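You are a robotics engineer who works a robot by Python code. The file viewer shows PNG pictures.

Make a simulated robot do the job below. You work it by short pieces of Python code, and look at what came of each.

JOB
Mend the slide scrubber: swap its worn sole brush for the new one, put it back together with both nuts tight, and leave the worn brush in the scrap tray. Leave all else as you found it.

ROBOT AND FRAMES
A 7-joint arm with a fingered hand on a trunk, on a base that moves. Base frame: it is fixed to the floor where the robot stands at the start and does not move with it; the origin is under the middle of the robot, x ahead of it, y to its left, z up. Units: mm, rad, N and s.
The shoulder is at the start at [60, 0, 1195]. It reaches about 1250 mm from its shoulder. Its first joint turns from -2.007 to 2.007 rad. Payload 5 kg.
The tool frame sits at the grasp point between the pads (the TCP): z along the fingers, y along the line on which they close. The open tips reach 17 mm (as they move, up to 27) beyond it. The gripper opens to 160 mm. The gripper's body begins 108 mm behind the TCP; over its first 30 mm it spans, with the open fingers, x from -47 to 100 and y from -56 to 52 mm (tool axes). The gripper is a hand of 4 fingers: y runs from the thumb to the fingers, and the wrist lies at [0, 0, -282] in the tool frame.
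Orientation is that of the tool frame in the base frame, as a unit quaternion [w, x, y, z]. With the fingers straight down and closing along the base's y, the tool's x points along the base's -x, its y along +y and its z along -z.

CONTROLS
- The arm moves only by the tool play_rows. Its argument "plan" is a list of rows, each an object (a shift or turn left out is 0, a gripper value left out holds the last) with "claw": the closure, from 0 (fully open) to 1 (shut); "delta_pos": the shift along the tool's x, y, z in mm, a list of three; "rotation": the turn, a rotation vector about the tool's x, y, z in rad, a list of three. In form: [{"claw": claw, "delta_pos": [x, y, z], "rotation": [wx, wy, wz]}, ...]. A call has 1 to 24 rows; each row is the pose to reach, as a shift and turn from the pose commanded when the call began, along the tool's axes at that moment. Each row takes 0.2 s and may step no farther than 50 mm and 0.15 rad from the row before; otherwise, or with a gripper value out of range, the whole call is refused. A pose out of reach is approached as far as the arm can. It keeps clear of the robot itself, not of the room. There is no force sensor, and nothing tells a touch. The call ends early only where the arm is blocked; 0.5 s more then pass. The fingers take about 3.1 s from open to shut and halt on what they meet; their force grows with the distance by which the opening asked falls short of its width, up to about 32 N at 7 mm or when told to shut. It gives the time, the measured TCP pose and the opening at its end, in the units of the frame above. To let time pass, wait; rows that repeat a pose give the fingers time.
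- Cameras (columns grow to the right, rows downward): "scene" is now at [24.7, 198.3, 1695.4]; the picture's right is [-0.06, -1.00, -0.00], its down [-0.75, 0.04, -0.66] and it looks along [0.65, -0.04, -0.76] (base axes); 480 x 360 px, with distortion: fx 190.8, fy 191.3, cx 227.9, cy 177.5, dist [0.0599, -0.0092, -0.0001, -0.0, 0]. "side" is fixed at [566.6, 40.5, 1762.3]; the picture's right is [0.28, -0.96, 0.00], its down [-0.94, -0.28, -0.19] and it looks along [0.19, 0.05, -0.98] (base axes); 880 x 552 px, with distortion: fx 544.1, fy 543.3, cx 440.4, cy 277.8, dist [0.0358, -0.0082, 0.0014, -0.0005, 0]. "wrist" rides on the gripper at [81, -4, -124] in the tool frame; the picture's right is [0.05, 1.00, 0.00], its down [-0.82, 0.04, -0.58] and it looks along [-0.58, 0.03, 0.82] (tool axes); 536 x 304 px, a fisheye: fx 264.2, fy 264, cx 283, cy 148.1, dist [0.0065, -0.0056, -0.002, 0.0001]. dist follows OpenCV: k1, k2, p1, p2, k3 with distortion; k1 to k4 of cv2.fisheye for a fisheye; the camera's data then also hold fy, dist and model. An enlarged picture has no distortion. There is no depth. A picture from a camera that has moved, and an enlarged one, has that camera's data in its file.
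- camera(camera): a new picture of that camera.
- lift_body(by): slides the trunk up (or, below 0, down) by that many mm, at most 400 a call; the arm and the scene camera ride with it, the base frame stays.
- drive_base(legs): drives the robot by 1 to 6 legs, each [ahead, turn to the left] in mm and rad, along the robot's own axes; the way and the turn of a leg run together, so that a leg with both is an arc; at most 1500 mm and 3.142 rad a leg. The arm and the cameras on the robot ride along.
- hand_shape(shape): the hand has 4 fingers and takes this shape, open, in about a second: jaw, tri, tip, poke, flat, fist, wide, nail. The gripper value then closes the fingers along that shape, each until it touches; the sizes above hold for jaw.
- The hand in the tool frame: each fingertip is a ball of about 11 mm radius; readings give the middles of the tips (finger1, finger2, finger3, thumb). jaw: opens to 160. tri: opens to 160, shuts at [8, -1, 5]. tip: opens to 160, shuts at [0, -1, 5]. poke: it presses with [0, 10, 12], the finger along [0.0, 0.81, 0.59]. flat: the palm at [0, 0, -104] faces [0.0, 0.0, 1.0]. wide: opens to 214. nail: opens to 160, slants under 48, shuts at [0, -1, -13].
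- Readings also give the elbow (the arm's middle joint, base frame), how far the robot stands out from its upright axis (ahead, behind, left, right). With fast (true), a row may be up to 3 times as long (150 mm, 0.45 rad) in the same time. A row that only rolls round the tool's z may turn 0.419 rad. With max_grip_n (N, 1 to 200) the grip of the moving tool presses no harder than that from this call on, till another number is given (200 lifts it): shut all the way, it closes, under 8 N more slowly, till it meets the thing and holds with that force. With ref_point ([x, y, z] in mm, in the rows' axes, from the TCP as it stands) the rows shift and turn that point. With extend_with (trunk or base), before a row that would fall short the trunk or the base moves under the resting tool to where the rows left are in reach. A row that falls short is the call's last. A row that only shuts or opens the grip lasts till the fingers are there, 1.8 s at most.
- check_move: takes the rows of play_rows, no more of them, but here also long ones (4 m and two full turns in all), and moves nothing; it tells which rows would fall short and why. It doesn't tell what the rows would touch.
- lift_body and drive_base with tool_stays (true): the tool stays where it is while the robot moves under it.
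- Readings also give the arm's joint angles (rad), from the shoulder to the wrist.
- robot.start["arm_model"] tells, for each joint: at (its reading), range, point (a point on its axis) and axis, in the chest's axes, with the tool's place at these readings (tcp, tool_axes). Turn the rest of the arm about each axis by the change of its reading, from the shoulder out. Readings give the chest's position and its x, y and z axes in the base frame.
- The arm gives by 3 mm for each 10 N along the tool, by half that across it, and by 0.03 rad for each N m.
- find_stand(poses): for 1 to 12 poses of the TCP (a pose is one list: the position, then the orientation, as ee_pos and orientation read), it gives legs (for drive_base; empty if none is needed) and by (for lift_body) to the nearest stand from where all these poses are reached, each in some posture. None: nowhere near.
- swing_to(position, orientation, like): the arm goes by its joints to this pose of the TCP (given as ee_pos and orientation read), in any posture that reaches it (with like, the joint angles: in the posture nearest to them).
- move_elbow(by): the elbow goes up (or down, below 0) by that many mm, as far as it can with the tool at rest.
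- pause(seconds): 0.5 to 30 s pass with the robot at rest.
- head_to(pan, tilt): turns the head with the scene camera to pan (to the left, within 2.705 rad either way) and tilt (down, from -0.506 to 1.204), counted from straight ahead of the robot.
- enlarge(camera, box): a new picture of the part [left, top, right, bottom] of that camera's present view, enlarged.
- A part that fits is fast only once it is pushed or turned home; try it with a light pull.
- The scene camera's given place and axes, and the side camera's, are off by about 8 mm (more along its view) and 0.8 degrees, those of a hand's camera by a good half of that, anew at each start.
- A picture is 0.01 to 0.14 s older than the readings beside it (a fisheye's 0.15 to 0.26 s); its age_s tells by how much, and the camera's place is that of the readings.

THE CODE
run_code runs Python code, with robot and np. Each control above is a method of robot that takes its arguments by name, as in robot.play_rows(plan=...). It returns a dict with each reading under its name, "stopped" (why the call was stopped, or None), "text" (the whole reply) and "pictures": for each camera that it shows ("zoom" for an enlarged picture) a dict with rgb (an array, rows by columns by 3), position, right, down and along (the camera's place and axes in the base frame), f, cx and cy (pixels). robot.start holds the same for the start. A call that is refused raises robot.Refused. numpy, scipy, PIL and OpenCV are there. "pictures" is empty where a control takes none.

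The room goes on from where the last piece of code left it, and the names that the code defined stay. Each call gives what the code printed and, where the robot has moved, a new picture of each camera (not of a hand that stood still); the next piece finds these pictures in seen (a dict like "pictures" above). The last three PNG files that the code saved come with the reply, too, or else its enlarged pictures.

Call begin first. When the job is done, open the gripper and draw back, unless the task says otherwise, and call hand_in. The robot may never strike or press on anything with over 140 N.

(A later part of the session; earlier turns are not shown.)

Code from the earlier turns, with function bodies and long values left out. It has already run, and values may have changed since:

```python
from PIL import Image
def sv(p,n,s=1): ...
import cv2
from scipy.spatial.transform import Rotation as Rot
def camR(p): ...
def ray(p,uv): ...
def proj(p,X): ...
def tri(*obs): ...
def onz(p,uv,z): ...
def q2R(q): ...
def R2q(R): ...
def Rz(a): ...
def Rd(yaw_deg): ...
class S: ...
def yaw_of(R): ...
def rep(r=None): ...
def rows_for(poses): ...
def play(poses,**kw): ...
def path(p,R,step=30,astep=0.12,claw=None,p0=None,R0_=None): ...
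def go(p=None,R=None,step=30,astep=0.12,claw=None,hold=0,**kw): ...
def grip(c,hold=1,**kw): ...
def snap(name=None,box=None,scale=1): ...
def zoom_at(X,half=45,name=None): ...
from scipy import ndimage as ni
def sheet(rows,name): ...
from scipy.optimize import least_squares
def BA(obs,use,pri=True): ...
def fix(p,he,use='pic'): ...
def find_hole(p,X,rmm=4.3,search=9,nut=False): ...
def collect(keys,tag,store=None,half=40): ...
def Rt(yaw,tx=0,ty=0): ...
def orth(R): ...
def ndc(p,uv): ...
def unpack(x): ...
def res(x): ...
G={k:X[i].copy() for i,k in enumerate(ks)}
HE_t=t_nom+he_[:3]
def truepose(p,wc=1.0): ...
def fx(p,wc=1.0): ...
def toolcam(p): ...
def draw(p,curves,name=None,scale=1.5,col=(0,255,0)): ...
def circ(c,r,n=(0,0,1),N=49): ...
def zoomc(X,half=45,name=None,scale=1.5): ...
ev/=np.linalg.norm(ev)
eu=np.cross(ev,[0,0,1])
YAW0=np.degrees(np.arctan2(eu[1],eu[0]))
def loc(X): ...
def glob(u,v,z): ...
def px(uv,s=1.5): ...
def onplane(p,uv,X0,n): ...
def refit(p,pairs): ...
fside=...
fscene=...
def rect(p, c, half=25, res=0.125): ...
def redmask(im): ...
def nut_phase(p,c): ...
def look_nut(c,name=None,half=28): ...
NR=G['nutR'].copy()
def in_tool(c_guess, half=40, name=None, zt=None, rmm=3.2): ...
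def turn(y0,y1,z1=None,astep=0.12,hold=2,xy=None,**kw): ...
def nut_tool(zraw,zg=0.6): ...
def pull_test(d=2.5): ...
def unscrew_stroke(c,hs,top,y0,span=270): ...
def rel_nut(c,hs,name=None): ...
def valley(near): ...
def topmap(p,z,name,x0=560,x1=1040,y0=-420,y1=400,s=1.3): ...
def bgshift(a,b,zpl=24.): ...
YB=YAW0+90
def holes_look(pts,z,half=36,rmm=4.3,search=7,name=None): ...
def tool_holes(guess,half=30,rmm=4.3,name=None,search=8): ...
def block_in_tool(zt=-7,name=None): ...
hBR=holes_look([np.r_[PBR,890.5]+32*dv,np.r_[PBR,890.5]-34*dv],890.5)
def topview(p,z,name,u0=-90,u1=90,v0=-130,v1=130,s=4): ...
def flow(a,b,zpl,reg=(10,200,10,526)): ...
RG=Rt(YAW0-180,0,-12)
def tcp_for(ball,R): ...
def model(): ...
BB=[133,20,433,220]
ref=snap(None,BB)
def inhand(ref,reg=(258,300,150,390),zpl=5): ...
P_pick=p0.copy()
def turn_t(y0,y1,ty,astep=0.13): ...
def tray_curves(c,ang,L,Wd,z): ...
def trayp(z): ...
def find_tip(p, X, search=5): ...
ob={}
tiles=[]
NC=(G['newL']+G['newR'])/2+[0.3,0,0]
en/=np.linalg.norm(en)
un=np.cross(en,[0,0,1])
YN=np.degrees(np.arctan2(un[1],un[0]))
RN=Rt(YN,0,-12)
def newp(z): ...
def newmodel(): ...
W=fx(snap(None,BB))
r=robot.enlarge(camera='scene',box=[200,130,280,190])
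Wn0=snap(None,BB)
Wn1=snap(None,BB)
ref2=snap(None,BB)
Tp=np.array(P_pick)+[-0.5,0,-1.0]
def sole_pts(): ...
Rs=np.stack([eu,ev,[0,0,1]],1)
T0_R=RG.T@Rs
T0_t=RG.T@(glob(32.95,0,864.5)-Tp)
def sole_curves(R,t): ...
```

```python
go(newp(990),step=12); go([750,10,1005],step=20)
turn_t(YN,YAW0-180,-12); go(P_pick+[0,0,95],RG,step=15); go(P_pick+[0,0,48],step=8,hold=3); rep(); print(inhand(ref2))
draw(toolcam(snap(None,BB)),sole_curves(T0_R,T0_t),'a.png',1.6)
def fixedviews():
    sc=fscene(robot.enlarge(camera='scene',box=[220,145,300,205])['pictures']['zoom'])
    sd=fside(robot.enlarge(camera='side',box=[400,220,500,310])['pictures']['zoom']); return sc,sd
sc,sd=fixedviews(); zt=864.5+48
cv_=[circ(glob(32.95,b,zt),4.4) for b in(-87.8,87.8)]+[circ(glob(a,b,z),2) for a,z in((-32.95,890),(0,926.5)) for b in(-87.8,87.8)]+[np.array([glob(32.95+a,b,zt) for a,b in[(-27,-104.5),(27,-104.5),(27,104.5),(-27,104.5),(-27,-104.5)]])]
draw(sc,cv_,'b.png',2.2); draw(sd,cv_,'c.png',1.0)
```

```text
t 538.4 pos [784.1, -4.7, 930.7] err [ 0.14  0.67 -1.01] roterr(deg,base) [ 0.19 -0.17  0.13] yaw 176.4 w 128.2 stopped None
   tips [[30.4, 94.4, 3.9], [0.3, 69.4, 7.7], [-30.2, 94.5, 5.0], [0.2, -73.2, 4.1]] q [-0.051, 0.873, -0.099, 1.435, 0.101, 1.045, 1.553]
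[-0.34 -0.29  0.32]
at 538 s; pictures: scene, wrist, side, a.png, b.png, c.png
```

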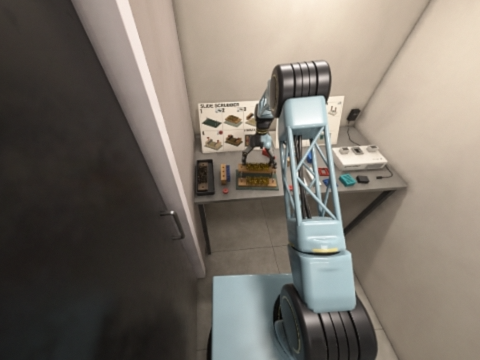

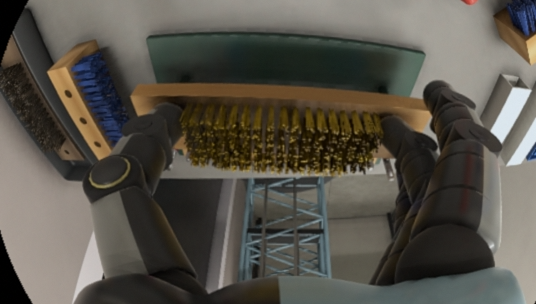

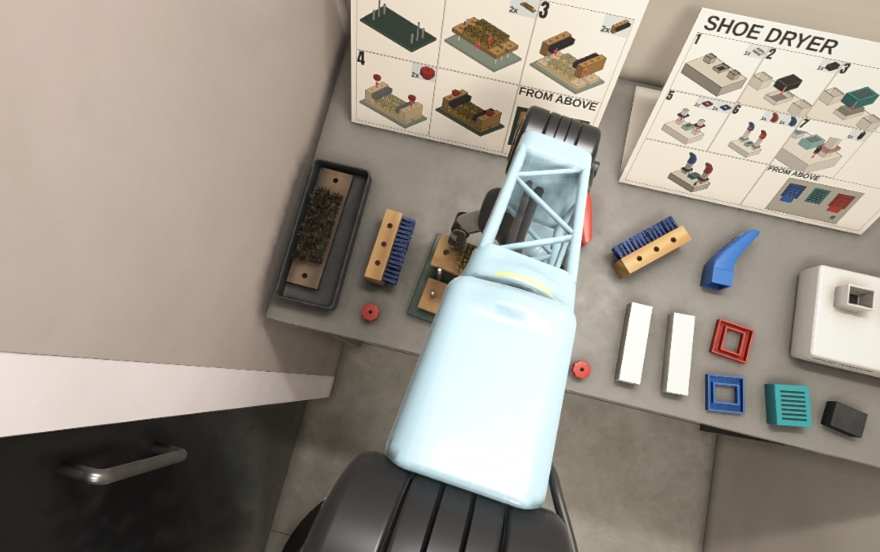

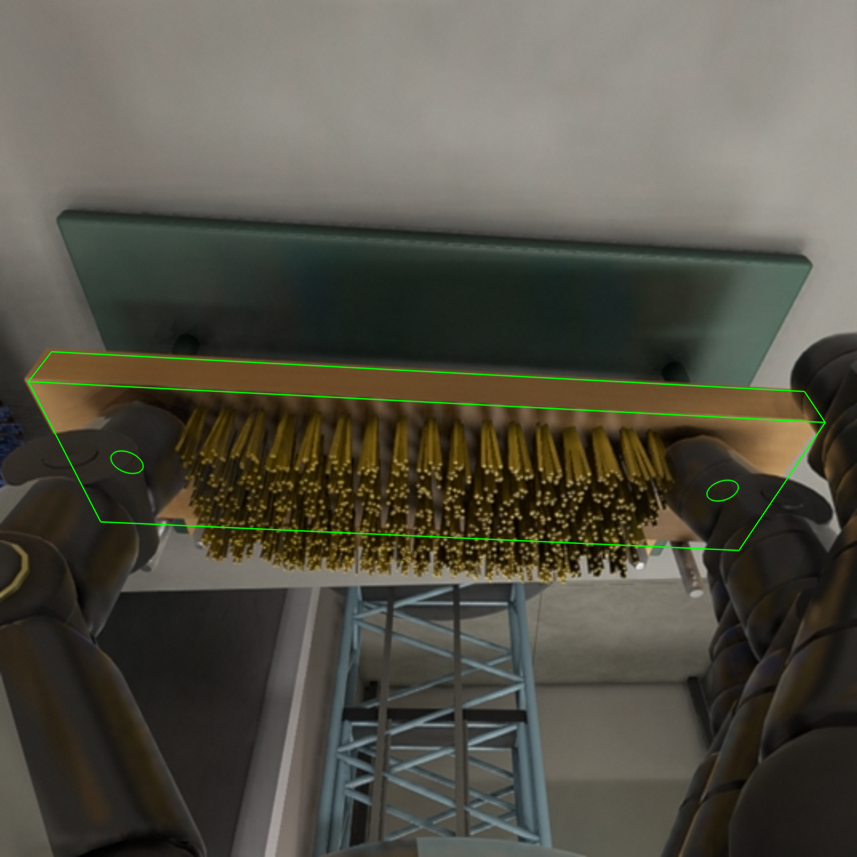

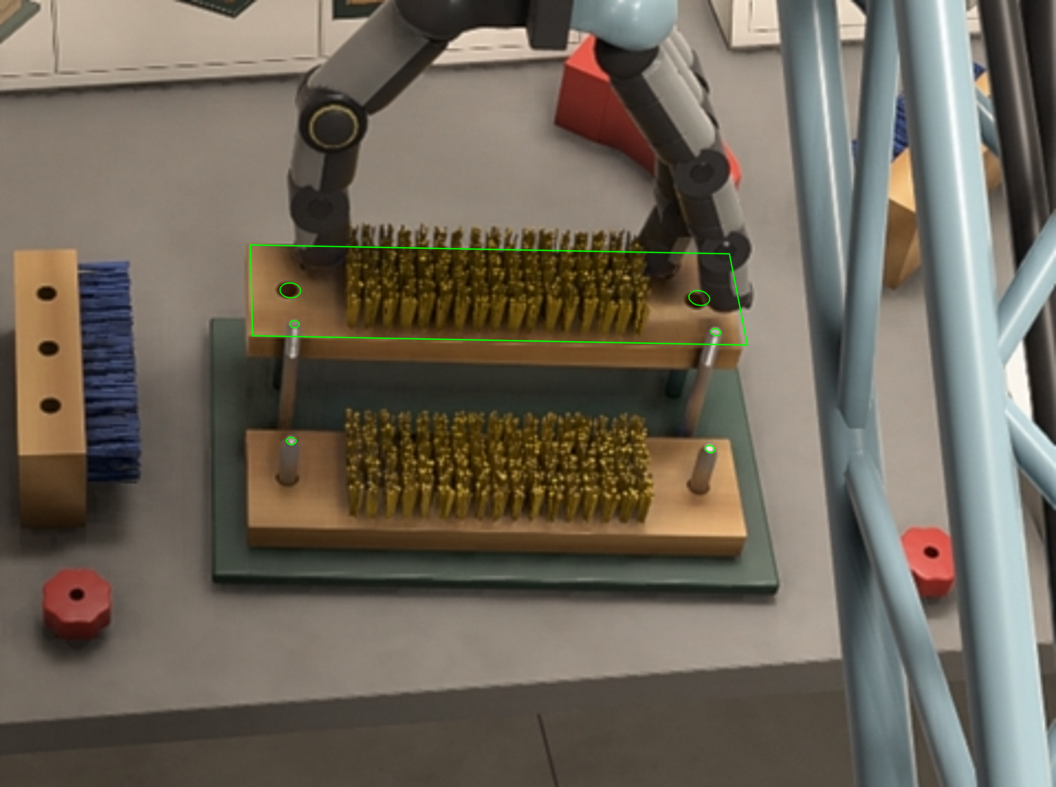

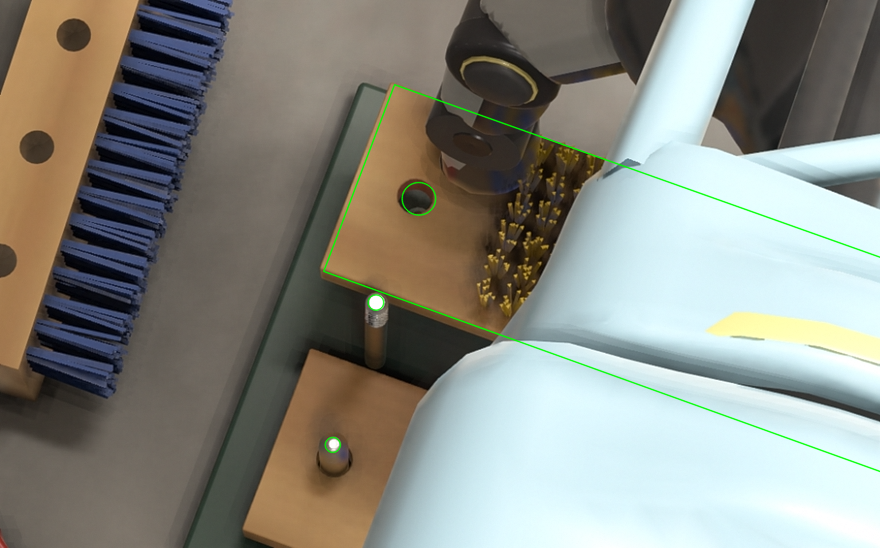

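```python
Pn=P_pick-0.8*ev-0.2*eu
ref3=snap(None,BB)
for dz in [42,38,35,31,25,18,10,4,0.5]:
    go(Pn+[0,0,dz],step=2,hold=2); f=inhand(ref3); e=np.array(S.r['ee_pos'])-S.p; print(dz,e,'brush shift in tool',f,S.r['width'])
    if np.linalg.norm(f)>1.5 or e[2]>2.0: break
draw(toolcam(snap(None,BB)),sole_curves(T0_R,T0_t),'a.png',1.4)
sc,sd=fixedviews(); draw(sc,model(),'b.png',2.2); draw(sd,model(),'c.png',1.0)
```

```text
42 [-1.81  1.06 -0.51] brush shift in tool [-0.01 -0.    0.  ] 128.2
38 [-0.71  1.66 -0.51] brush shift in tool [0.   0.03 0.  ] 128.2
35 [-2.11  0.96 -0.81] brush shift in tool [-0.01 -0.01  0.03] 128.2
31 [-0.21  0.56  0.19] brush shift in tool [ 0.   -0.    0.04] 128.2
25 [-1.31 -0.04 -0.21] brush shift in tool [-0.   -0.01  0.03] 128.1
18 [-1.01  0.96 -1.81] brush shift in tool [ 0.01 -0.01  0.01] 128.2
10 [-0.51 -0.54 -0.01] brush shift in tool [0.   0.06 0.05] 128.1
4 [-0.11  1.56 -1.21] brush shift in tool [0.01 0.07 0.  ] 128.1
0.5 [-1.21  0.56  1.09] brush shift in tool [0.08 0.05 0.09] 128.1
at 548 s; pictures: scene, wrist, side, a.png, b.png, c.png
```

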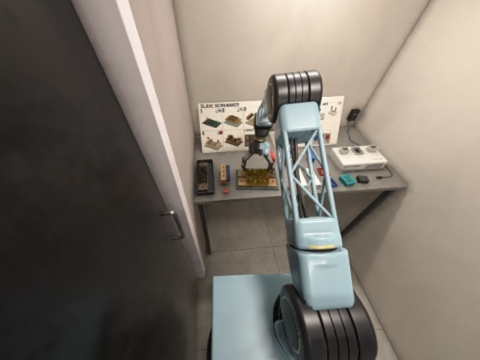

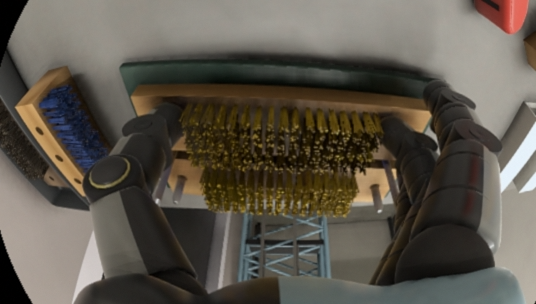

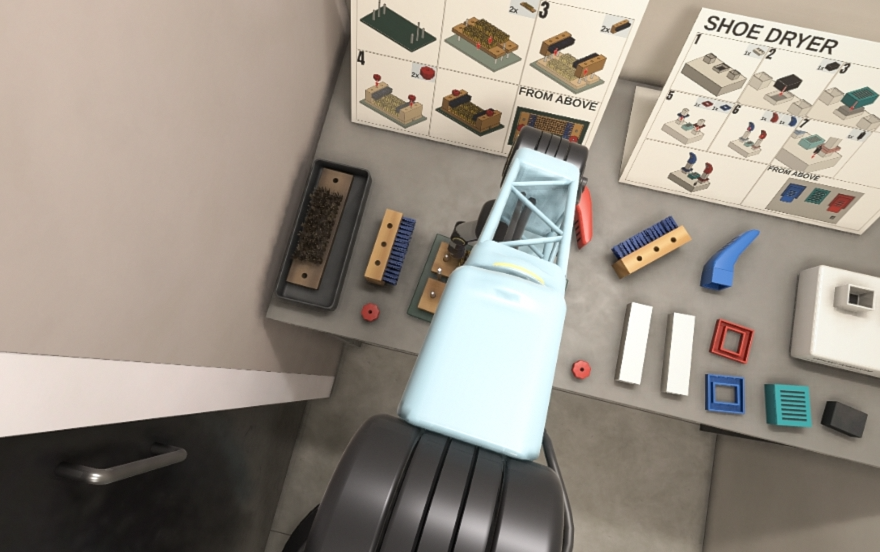

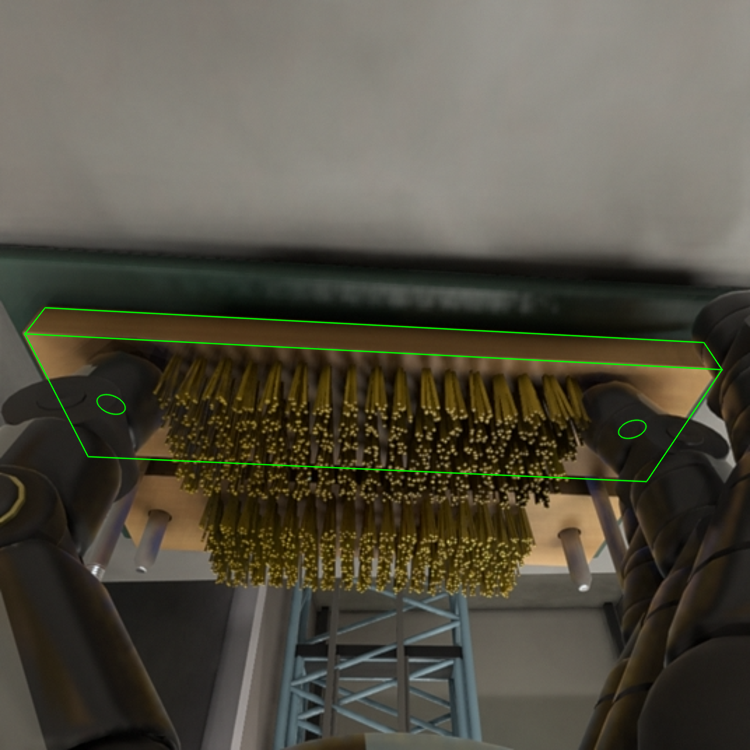

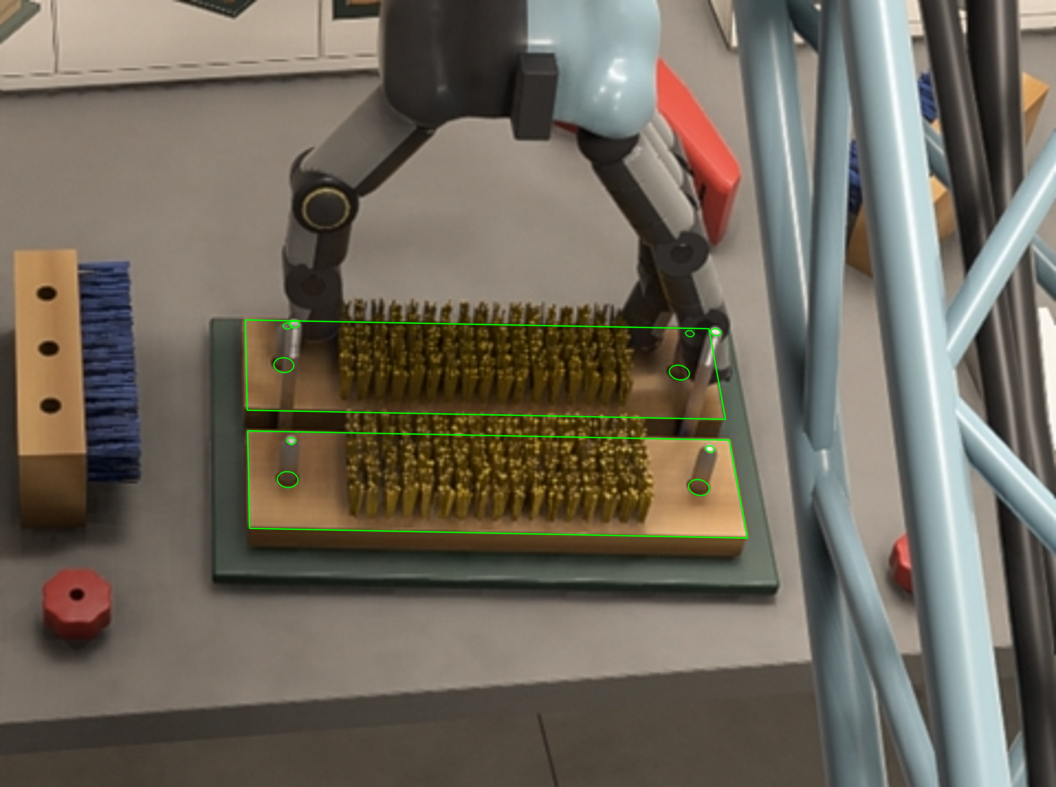

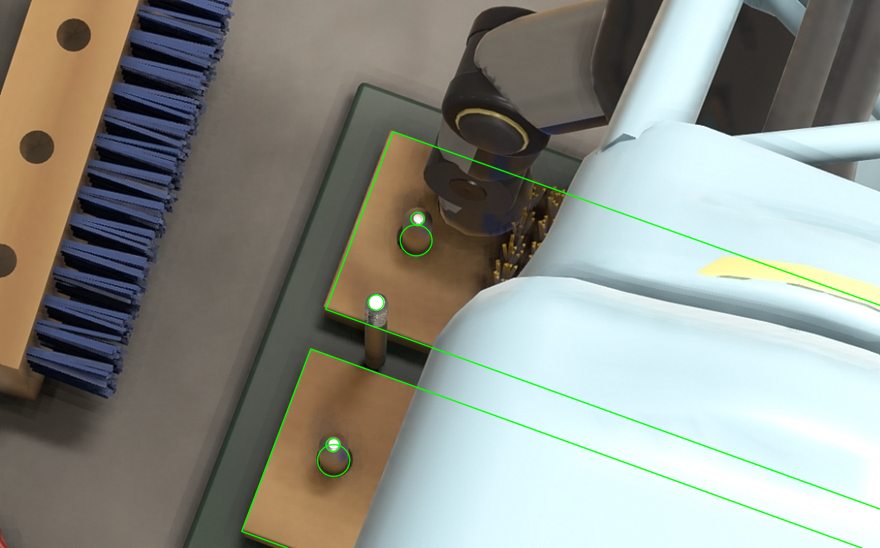

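```python
go(Pn+[0,0,-2.5],step=1.5,hold=2); print(np.array(S.r['ee_pos'])-S.p,inhand(ref3))
go(Pn+[0,0,-0.3],hold=1); grip(0.15,4); rep(); print(inhand(ref3))
go(Pn+[0,0,30],step=5); go(Pn+[0,0,100],step=15,hold=2)
W=fx(snap(None,[153,0,413,180])); draw(W,model(),'a.png',1.8)
sc,sd=fixedviews(); draw(sc,model(),'b.png',2.2)
```

```text
[-1.01  0.36  1.89] [ 0.06  0.09 -0.11]
t 551.4 pos [782.9, -6.1, 883.4] err [-0.81  0.06 -0.01] roterr(deg,base) [ 0.06 -0.28  0.03] yaw 176.3 w 132.9 stopped None
   tips [[30.7, 110.9, -3.7], [-0.3, 70.6, 7.5], [-30.1, 113.1, -5.8], [-0.6, -75.7, 6.1]] q [-0.051, 0.935, -0.101, 1.431, 0.108, 0.988, 1.548]
[ 0.23 -0.96  0.42]
at 555 s; pictures: scene, wrist, side, a.png, b.png
```

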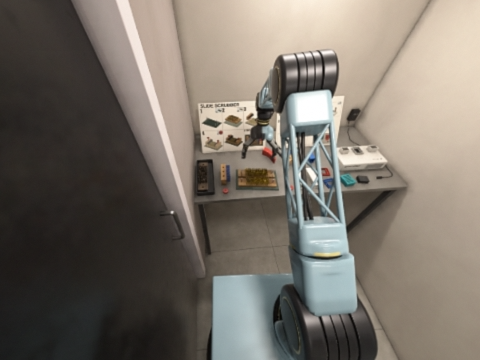

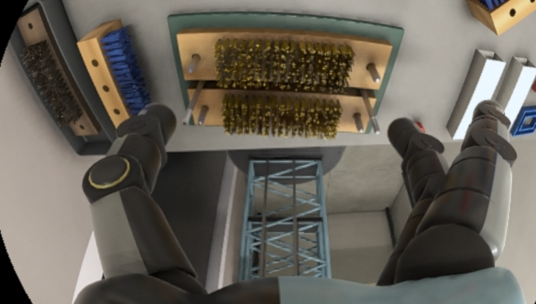

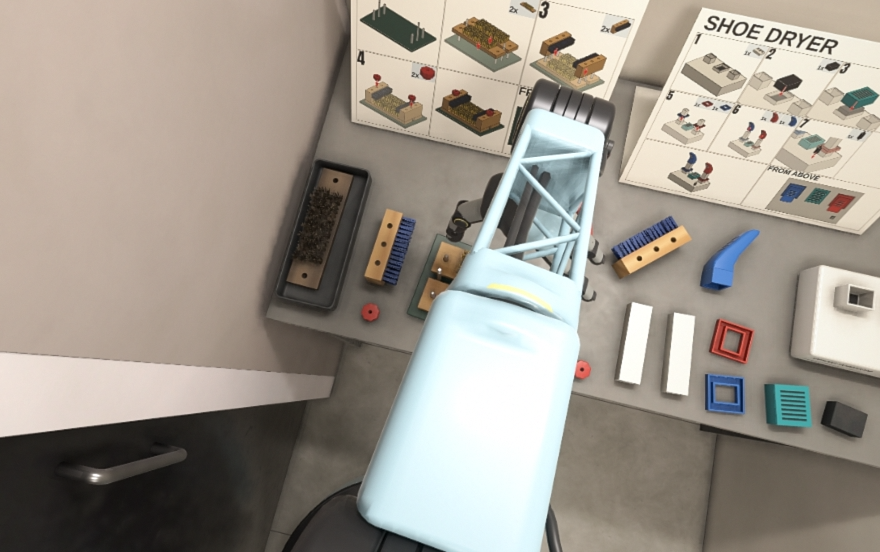

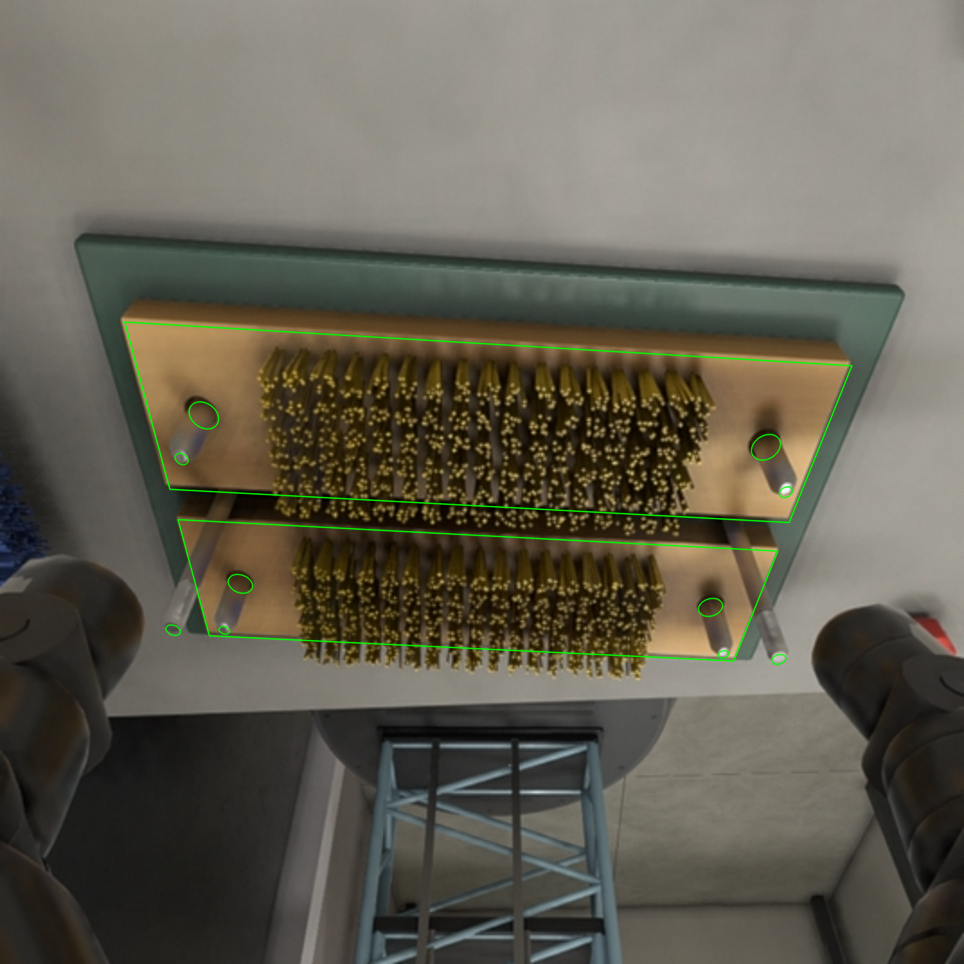

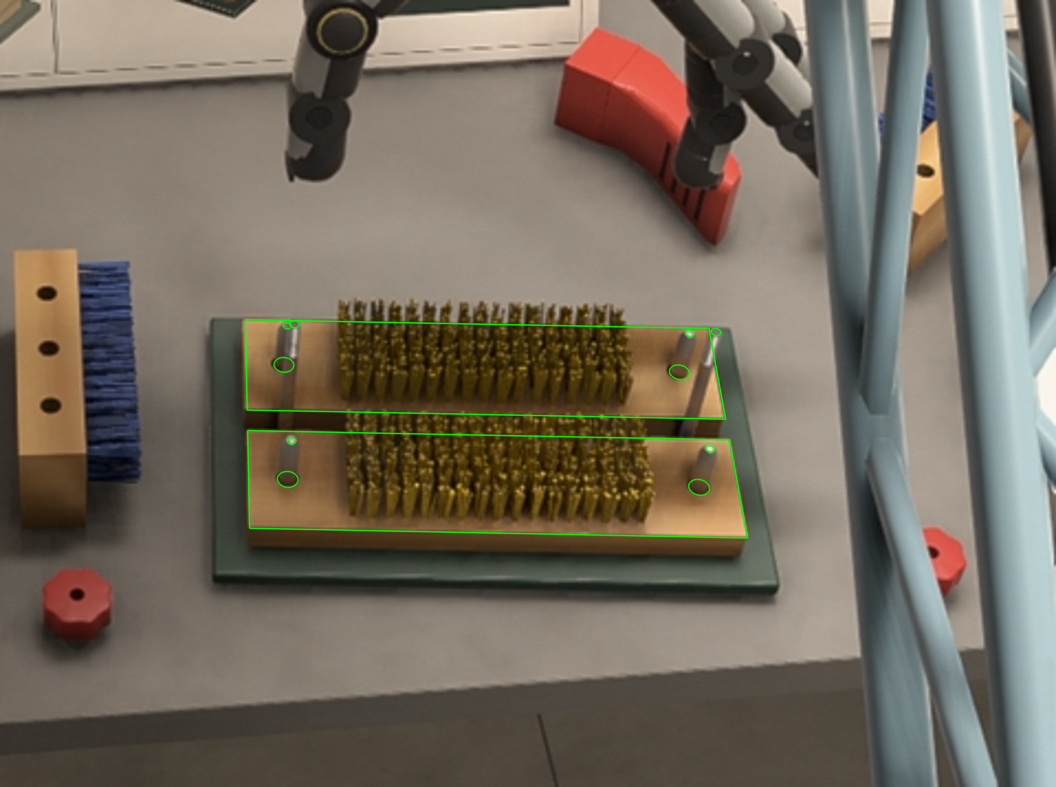

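```python
go([760,-20,1000],Rd(YAW0-180)); S.yaw=YAW0-180; turn(YAW0-180,45.1,astep=0.35,hold=0); grip(0.12,2)
cB=(hBR[0]+hBR[1])/2; go([cB[0],cB[1],960],step=25,hold=2); rep()
h=holes_look(hBR,890.5); print(h); cB=(cB+(h[0]+h[1])/2)/2; d_=h[0]-h[1]; yb=np.degrees(np.arctan2(d_[1],d_[0]))-90; print(cB,yb)
Rb=Rd(45.1); pb=np.r_[cB[:2],883.5]+Rb@np.array([0,0.8,0])
go(pb+[0,0,25],Rb,step=12); go(pb,step=6,hold=2); rep(); hh=block_in_tool()
```

```text
t 562.1 pos [880.4, -244.4, 960.4] err [-1.3   0.34  0.4 ] roterr(deg,base) [ 0.26 -0.02 -0.07] yaw 45.0 w 139.4 stopped None
   tips [[29.5, 125.0, -14.7], [0.3, 80.9, 5.9], [-29.8, 124.8, -14.9], [0.2, -83.4, 4.1]] q [0.661, 1.108, 0.777, 1.127, -0.742, 1.175, -2.264]
[array([ 857.98, -220.54,  890.5 ]), array([ 904.9, -267. ,  890.5])]
[ 881.57 -244.25  890.5 ] 45.28397345481159
t 565.2 pos [880.4, -243.9, 883.3] err [-0.6  -0.21 -0.2 ] roterr(deg,base) [ 0.19 -0.17 -0.07] yaw 45.0 w 139.4 stopped None
   tips [[29.5, 125.0, -14.7], [0.3, 80.9, 5.9], [-29.8, 124.8, -14.9], [0.2, -83.4, 4.1]] q [0.649, 1.189, 0.744, 1.134, -0.782, 1.089, -2.244]
block holes(tool) at z [-1.35 32.27 -7.  ] [ -1.57 -33.59  -7.  ] sep 65.87 | scaled [-1.4  32.29 -6.94] [ -1.62 -33.61  -6.94]
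at 565 s; pictures: scene, wrist, side, 1041_zoom.png, 1045_zoom.png, 1046_zoom.png
```

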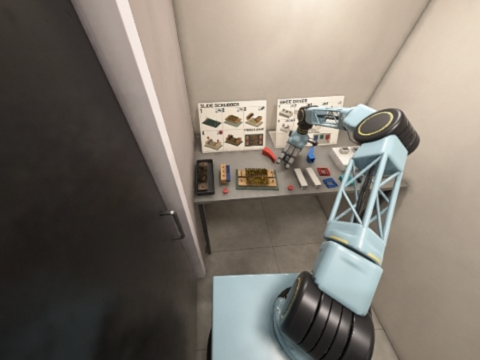

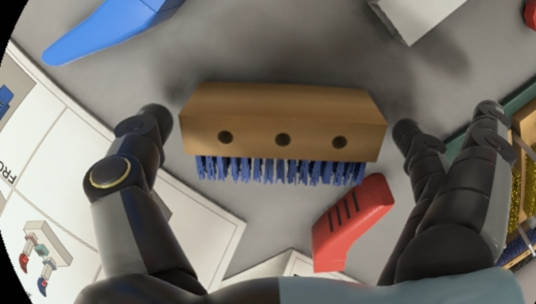

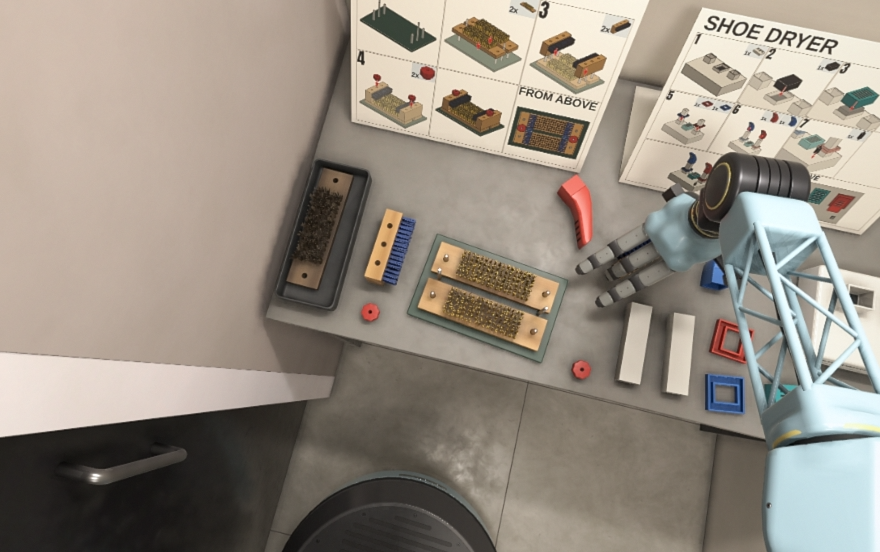

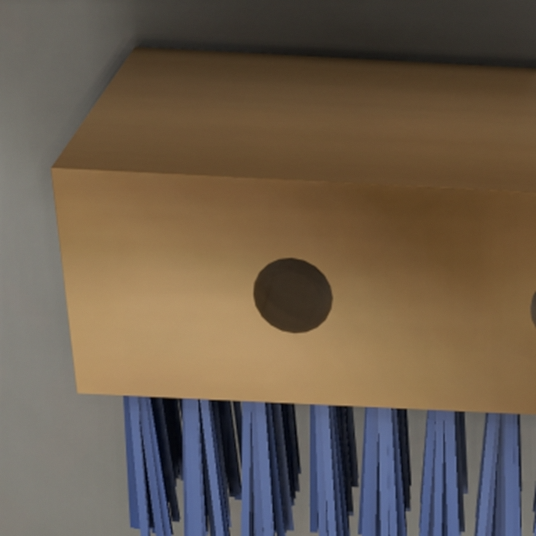

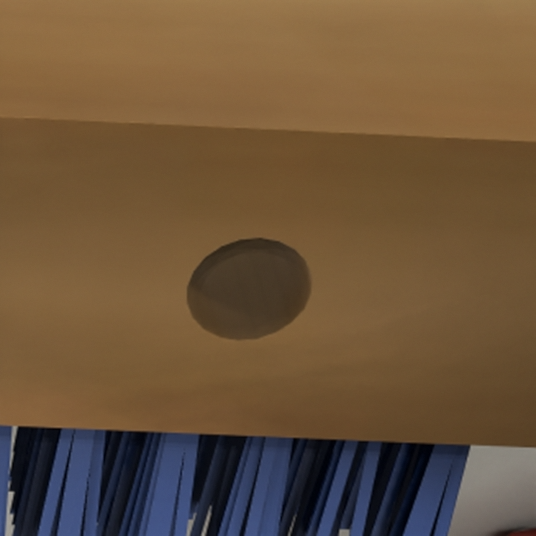

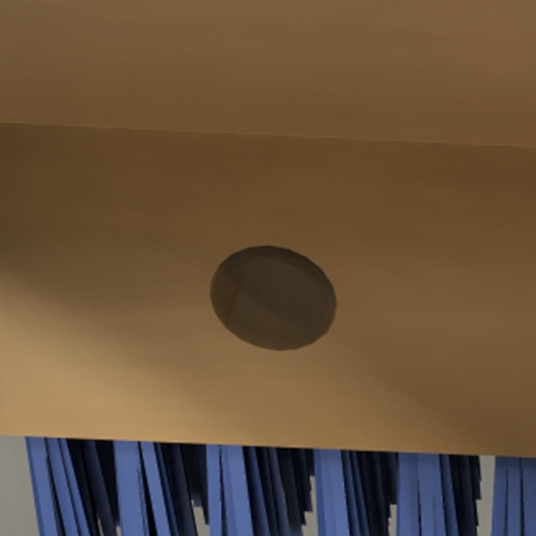

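```python
pb=pb+Rb@np.array([-1.3,0,0]); go(pb,hold=2); block_in_tool(); Wb0=snap(None,BB)
grip(0.26,2,max_grip_n=25); grip(1.0,4); rep(); block_in_tool()
go(pb+[0,0,20],step=4); go(pb+[0,0,112],step=12); go([790,-160,995],Rd(65),step=20); go([NR[0]+1,NR[1],995],Rd(YB),step=20,hold=2); S.yaw=YB; rep(); hh=block_in_tool()
def block_curves(hh,side=1):
    c=(hh[0]+hh[1])/2; y=(hh[0]-hh[1]); y/=np.linalg.norm(y); z=np.array([0,0,1.]); x=np.cross(y,z)
    P=lambda a,b,d:c+a*x+b*y+d*z
    return [np.array([P(-14,-60,0),P(14,-60,0),P(14,60,0),P(-14,60,0),P(-14,-60,0)]),np.array([P(14,-60,0),P(14,-60,50),P(14,60,50),P(14,60,0)])]
Wb1=snap(None,BB); draw(toolcam(Wb1),block_curves(hh),'a.png',1.8)
draw(fx(Wb1),model(),'b.png',1.8)
```

```text
block holes(tool) at z [-0.61 32.18 -7.  ] [ -0.85 -34.09  -7.  ] sep 66.26 | scaled [-0.16 31.97 -7.68] [ -0.4  -33.93  -7.68]
t 569.0 pos [879.7, -243.5, 882.5] err [-2.22 -0.73 -1.  ] roterr(deg,base) [ 0.19 -0.17 -0.07] yaw 45.0 w 113.8 stopped None
   tips [[30.3, 107.2, -1.4], [-0.1, 66.8, 7.1], [-30.0, 107.3, -2.9], [0.4, -69.9, 4.4]] q [0.648, 1.189, 0.744, 1.134, -0.782, 1.089, -2.243]
block holes(tool) at z [-0.65 32.9  -7.  ] [ -0.77 -33.37  -7.  ] sep 66.27 | scaled [-0.19 32.69 -7.7 ] [ -0.31 -33.21  -7.7 ]
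t 575.8 pos [728.8, -89.3, 994.6] err [ 0.38  0.38 -0.4 ] roterr(deg,base) [0.09 0.24 0.08] yaw 86.4 w 121.7 stopped None
   tips [[29.6, 98.7, 3.0], [-0.1, 66.8, 7.1], [-30.3, 99.4, 3.0], [0.4, -69.9, 4.4]] q [0.798, 0.864, 0.974, 1.756, -0.84, 1.004, -2.569]
block holes(tool) at z [-1.27 33.12 -7.  ] [ -1.74 -33.44  -7.  ] sep 66.56 | scaled [-0.44 32.74 -8.24] [ -0.9  -33.15  -8.24]
at 576 s; pictures: scene, wrist, side, a.png, b.png
```

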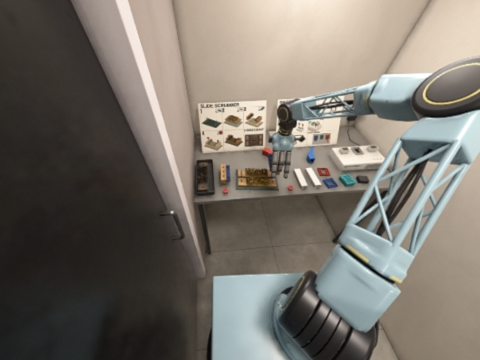

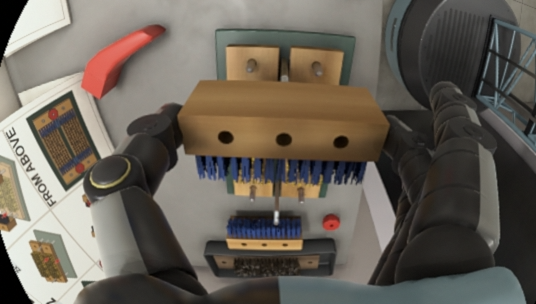

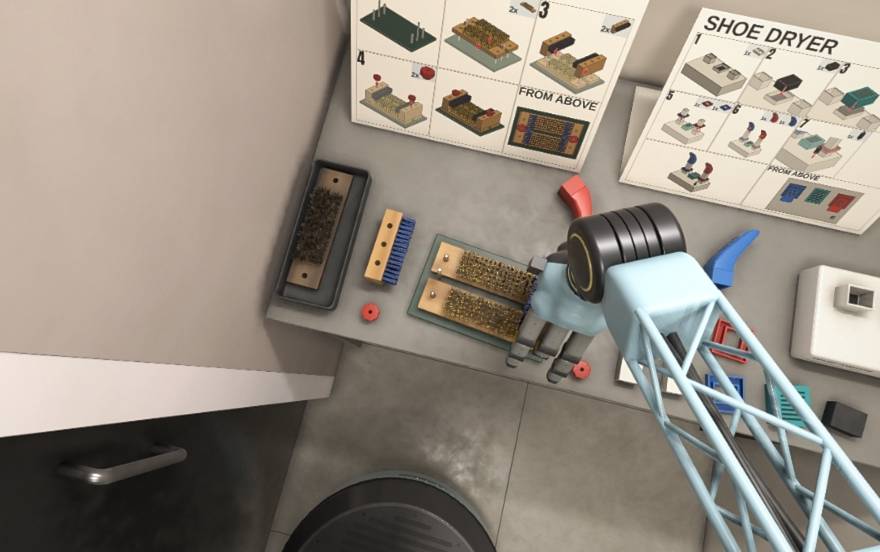

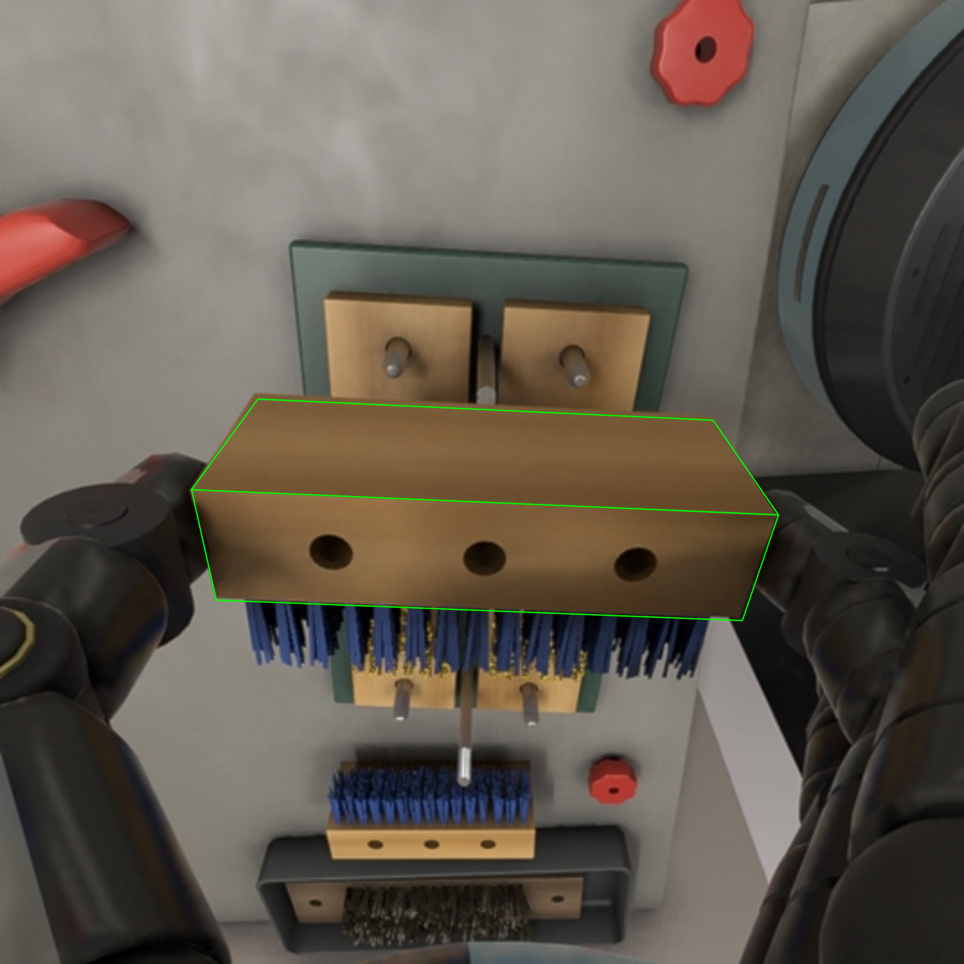

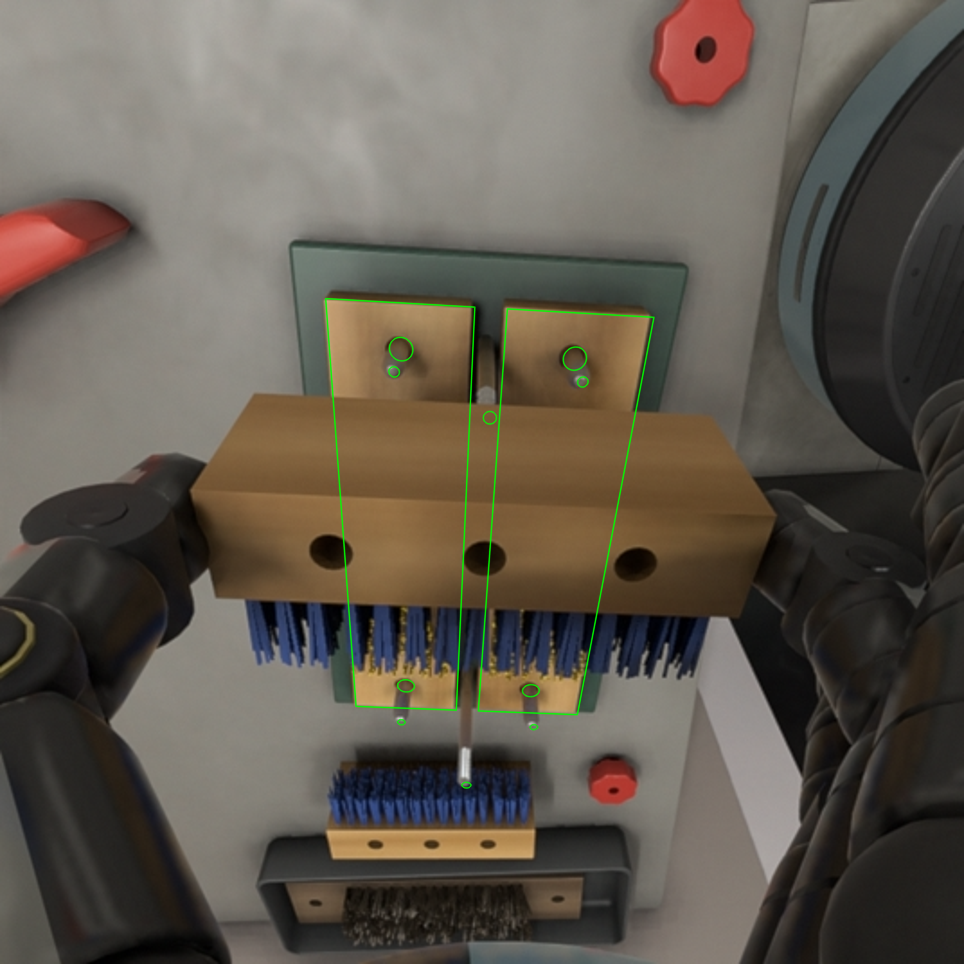

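```python
def edge_pts(p,A,B,n=14,w=5,lo=0.08,hi=0.92):
    # subpixel edge points near the projected segment A-B
    g=ni.gaussian_filter(p['rgb'].astype(float),(0.7,0.7,0)); out=[]
    a,b=proj(p,A)[0],proj(p,B)[0]; d=(b-a)/np.linalg.norm(b-a); nn=np.array([-d[1],d[0]]); ts=np.arange(-w,w+0.01,0.25)
    for t in np.linspace(lo,hi,n):
        c=proj(p,A+(B-A)*t)[0]; q=c+ts[:,None]*nn
        if q.min()<1 or q[:,0].max()>g.shape[1]-2 or q[:,1].max()>g.shape[0]-2: continue
        pr=np.stack([ni.map_coordinates(g[...,k],[q[:,1],q[:,0]],order=1) for k in range(3)],1); gr=np.linalg.norm(np.gradient(pr,axis=0),axis=1); gr=ni.gaussian_filter1d(gr,2)
        i=np.argmax(gr)
        if 1<i<len(ts)-2 and gr[i]>0.6: out.append(q[i])
    return out
def fit_block(hh,edges,name=None,box=[168,50,398,190]):
    p=toolcam(snap(None,box)); hr=list(S.rays)
    c=(hh[0]+hh[1])/2; x0=np.r_[c,0,0,np.arctan2(-(hh[0]-hh[1])[0],(hh[0]-hh[1])[1])]; x=x0.copy()
    def T(x,P): return Rot.from_rotvec(x[3:6]).apply(P)+x[:3]
    for it,w in enumerate([7,4]):
        E=[(np.array(A,float),np.array(B,float),[ray(p,q)[1] for q in edge_pts(p,T(x,A),T(x,B),w=w)]) for A,B in edges]
        def rs(x):
            o=[]
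            for A,B,ds in E:
                a,b=T(x,A)-HE_t,T(x,B)-HE_t; n=np.cross(a,b); n/=np.linalg.norm(n); o+=[(d@n)*np.linalg.norm((a+b)/2)/0.2 for d in ds]
            for (oo,d),yy in zip(hr,(32.95,-32.95)):
                w_=T(x,[0,yy,0])-oo; o+=list((w_-d*(w_@d))/0.06)
            return np.array(o)
        s=least_squares(rs,x,loss='cauchy',x_scale=[1,1,1,.02,.02,.02]); x=s.x
    print('block in tool: pos',x[:3],'rot deg',np.degrees(x[3:]),'n',[len(e[2]) for e in E],'med res',np.median(np.abs(s.fun))*0.2)
    if name: draw(p,[T(x,np.array(e,float)) for e in edges],name,1.8)
    return x
EDG_OUT=[([14,-60,50],[14,60,50]),([14,-60,0],[14,60,0]),([-14,-60,0],[-14,60,0]),([14,-60,0],[14,-60,50]),([14,60,0],[14,60,50])]
hh=block_in_tool(); xb=fit_block(hh,EDG_OUT,'a.png')
# pins in the same view
tl=[]
for u in(-32.95,32.95):
    X=glob(u,-87.8,890); z=zoomc(X,18); tl.append(draw(z,[circ(X,2),circ(X-[0,0,25.5],4.4)],None,1.0))
Image.fromarray(np.hstack(tl)).save('b.png'); print('est hand',z['P']-S.p,np.degrees(Rot.from_matrix(z['R']@S.R.T).as_rotvec()))
```

```text
block holes(tool) at z [-1.27 33.12 -7.  ] [ -1.73 -33.44  -7.  ] sep 66.56 | scaled [-0.44 32.74 -8.24] [ -0.9  -33.15  -8.24]
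block in tool: pos [-0.81 -0.1  -8.09] rot deg [0.65 1.72 0.03] n [14, 13, 14, 14, 14] med res 0.05357912731671066
est hand [ 0.55  0.29 -0.5 ] [0.08 0.18 0.01]
at 576 s; pictures: a.png, b.png
```

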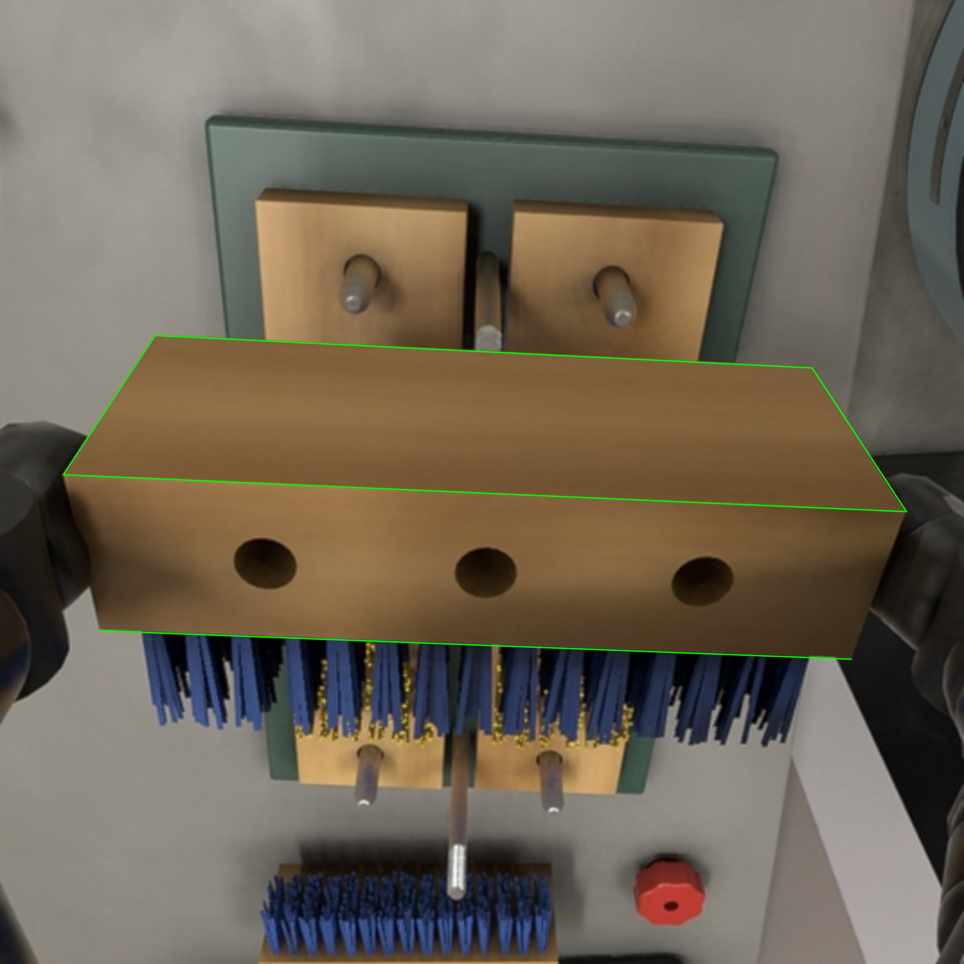

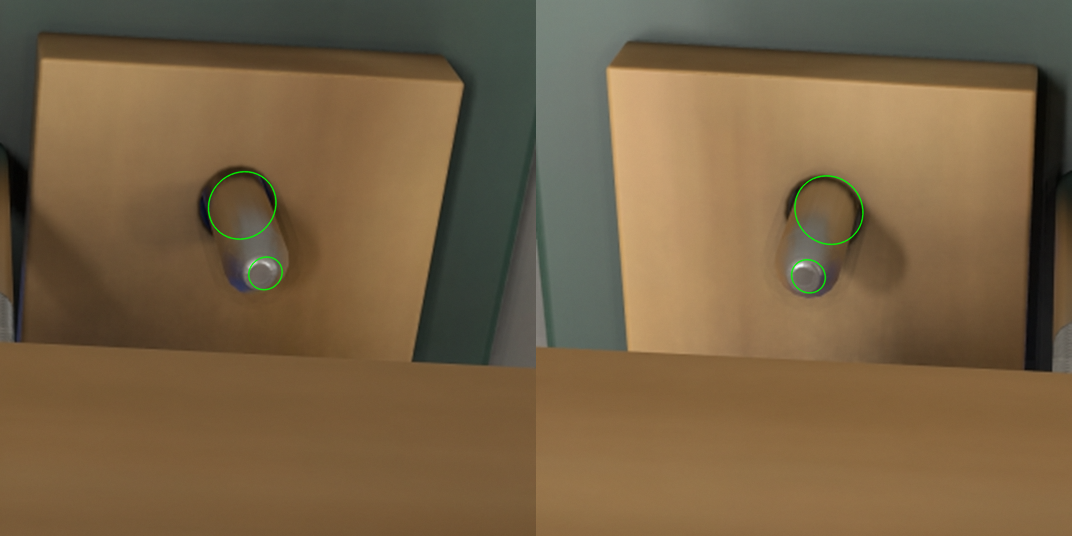

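```python
def fit_block_img(praw,edges,zt=-7.5):
    p=toolcam(praw); hr=[]
    for yy in(32.95,-32.95):
        b=find_hole(p,np.array([0,yy,zt]),search=8); hr.append(ray(p,b[1]))
    x=np.r_[0,0,zt,0,0,0.]
    def T(x,P): return Rot.from_rotvec(x[3:6]).apply(P)+x[:3]
    for w in [6,3]:
        E=[(np.array(A,float),np.array(B,float),[ray(p,q)[1] for q in edge_pts(p,T(x,A),T(x,B),w=w)]) for A,B in edges]
        def rs(x):
            o=[]
            for A,B,ds in E:
                a,b=T(x,A)-HE_t,T(x,B)-HE_t; n=np.cross(a,b); n/=np.linalg.norm(n); o+=[(d@n)*np.linalg.norm((a+b)/2)/0.2 for d in ds]
            for (oo,d),yy in zip(hr,(32.95,-32.95)):
                w_=T(x,[0,yy,0])-oo; o+=list((w_-d*(w_@d))/0.1)
            return np.array(o)
        x=least_squares(rs,x,loss='cauchy',x_scale=[1,1,1,.02,.02,.02]).x
    return x[:3],np.degrees(x[3:])
print('on table',*fit_block_img(Wb0,EDG_OUT)); print('now',*fit_block_img(Wb1,EDG_OUT))
```

```text
on table [-0.45 -1.08 -7.66] [ 0.05  0.12 -0.19]
now [-0.74 -0.15 -8.13] [0.63 1.73 0.03]
at 576 s; pictures: none, as the robot has not moved
```

```python
def place_pose(xb,c,ztop):
    Rb_=Rot.from_rotvec(xb[3:]).as_matrix(); R=Rd(YB)@Rb_.T
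    return np.array([c[0],c[1],ztop])-R@xb[:3],R
def lower_block(c,edges,xb,corr=np.zeros(3),tops=(982,975,971,966,955,945,939,935,930,922,916)):
    for zt in tops:
        P,R=place_pose(xb,c,zt); go(P+corr,R,step=2.5,hold=2)
        pos,rot=fit_block_img(snap(None,BB),edges); e=np.array(S.r['ee_pos'])-S.p
        print(zt,'err',e,'block',pos,rot)
        if e[2]>2.2 or abs(pos[2]-xb[2])>1.0 or np.abs(rot-np.degrees(xb[3:])).max()>2.5: print('halt'); return False
    return True
ok=lower_block(NR,EDG_OUT,xb,tops=(982,975,971,966))
Wb=snap(None,BB); draw(fx(Wb),model(),'a.png',1.6)
sc,sd=fixedviews(); sv(sc,'b.png',2)
```

```text
982 err [-1.19 -0.17  0.01] block [-0.77 -0.15 -8.1 ] [0.65 1.83 0.03]
975 err [-0.09  0.73 -0.59] block [-0.77 -0.16 -8.1 ] [0.61 1.83 0.03]
971 err [-1.39  0.93 -0.89] block [-0.79 -0.17 -8.06] [0.63 1.86 0.02]
966 err [-0.29 -1.07 -1.09] block [-0.77 -0.14 -8.09] [0.67 1.85 0.05]
at 581 s; pictures: scene, wrist, side, a.png, b.png
```

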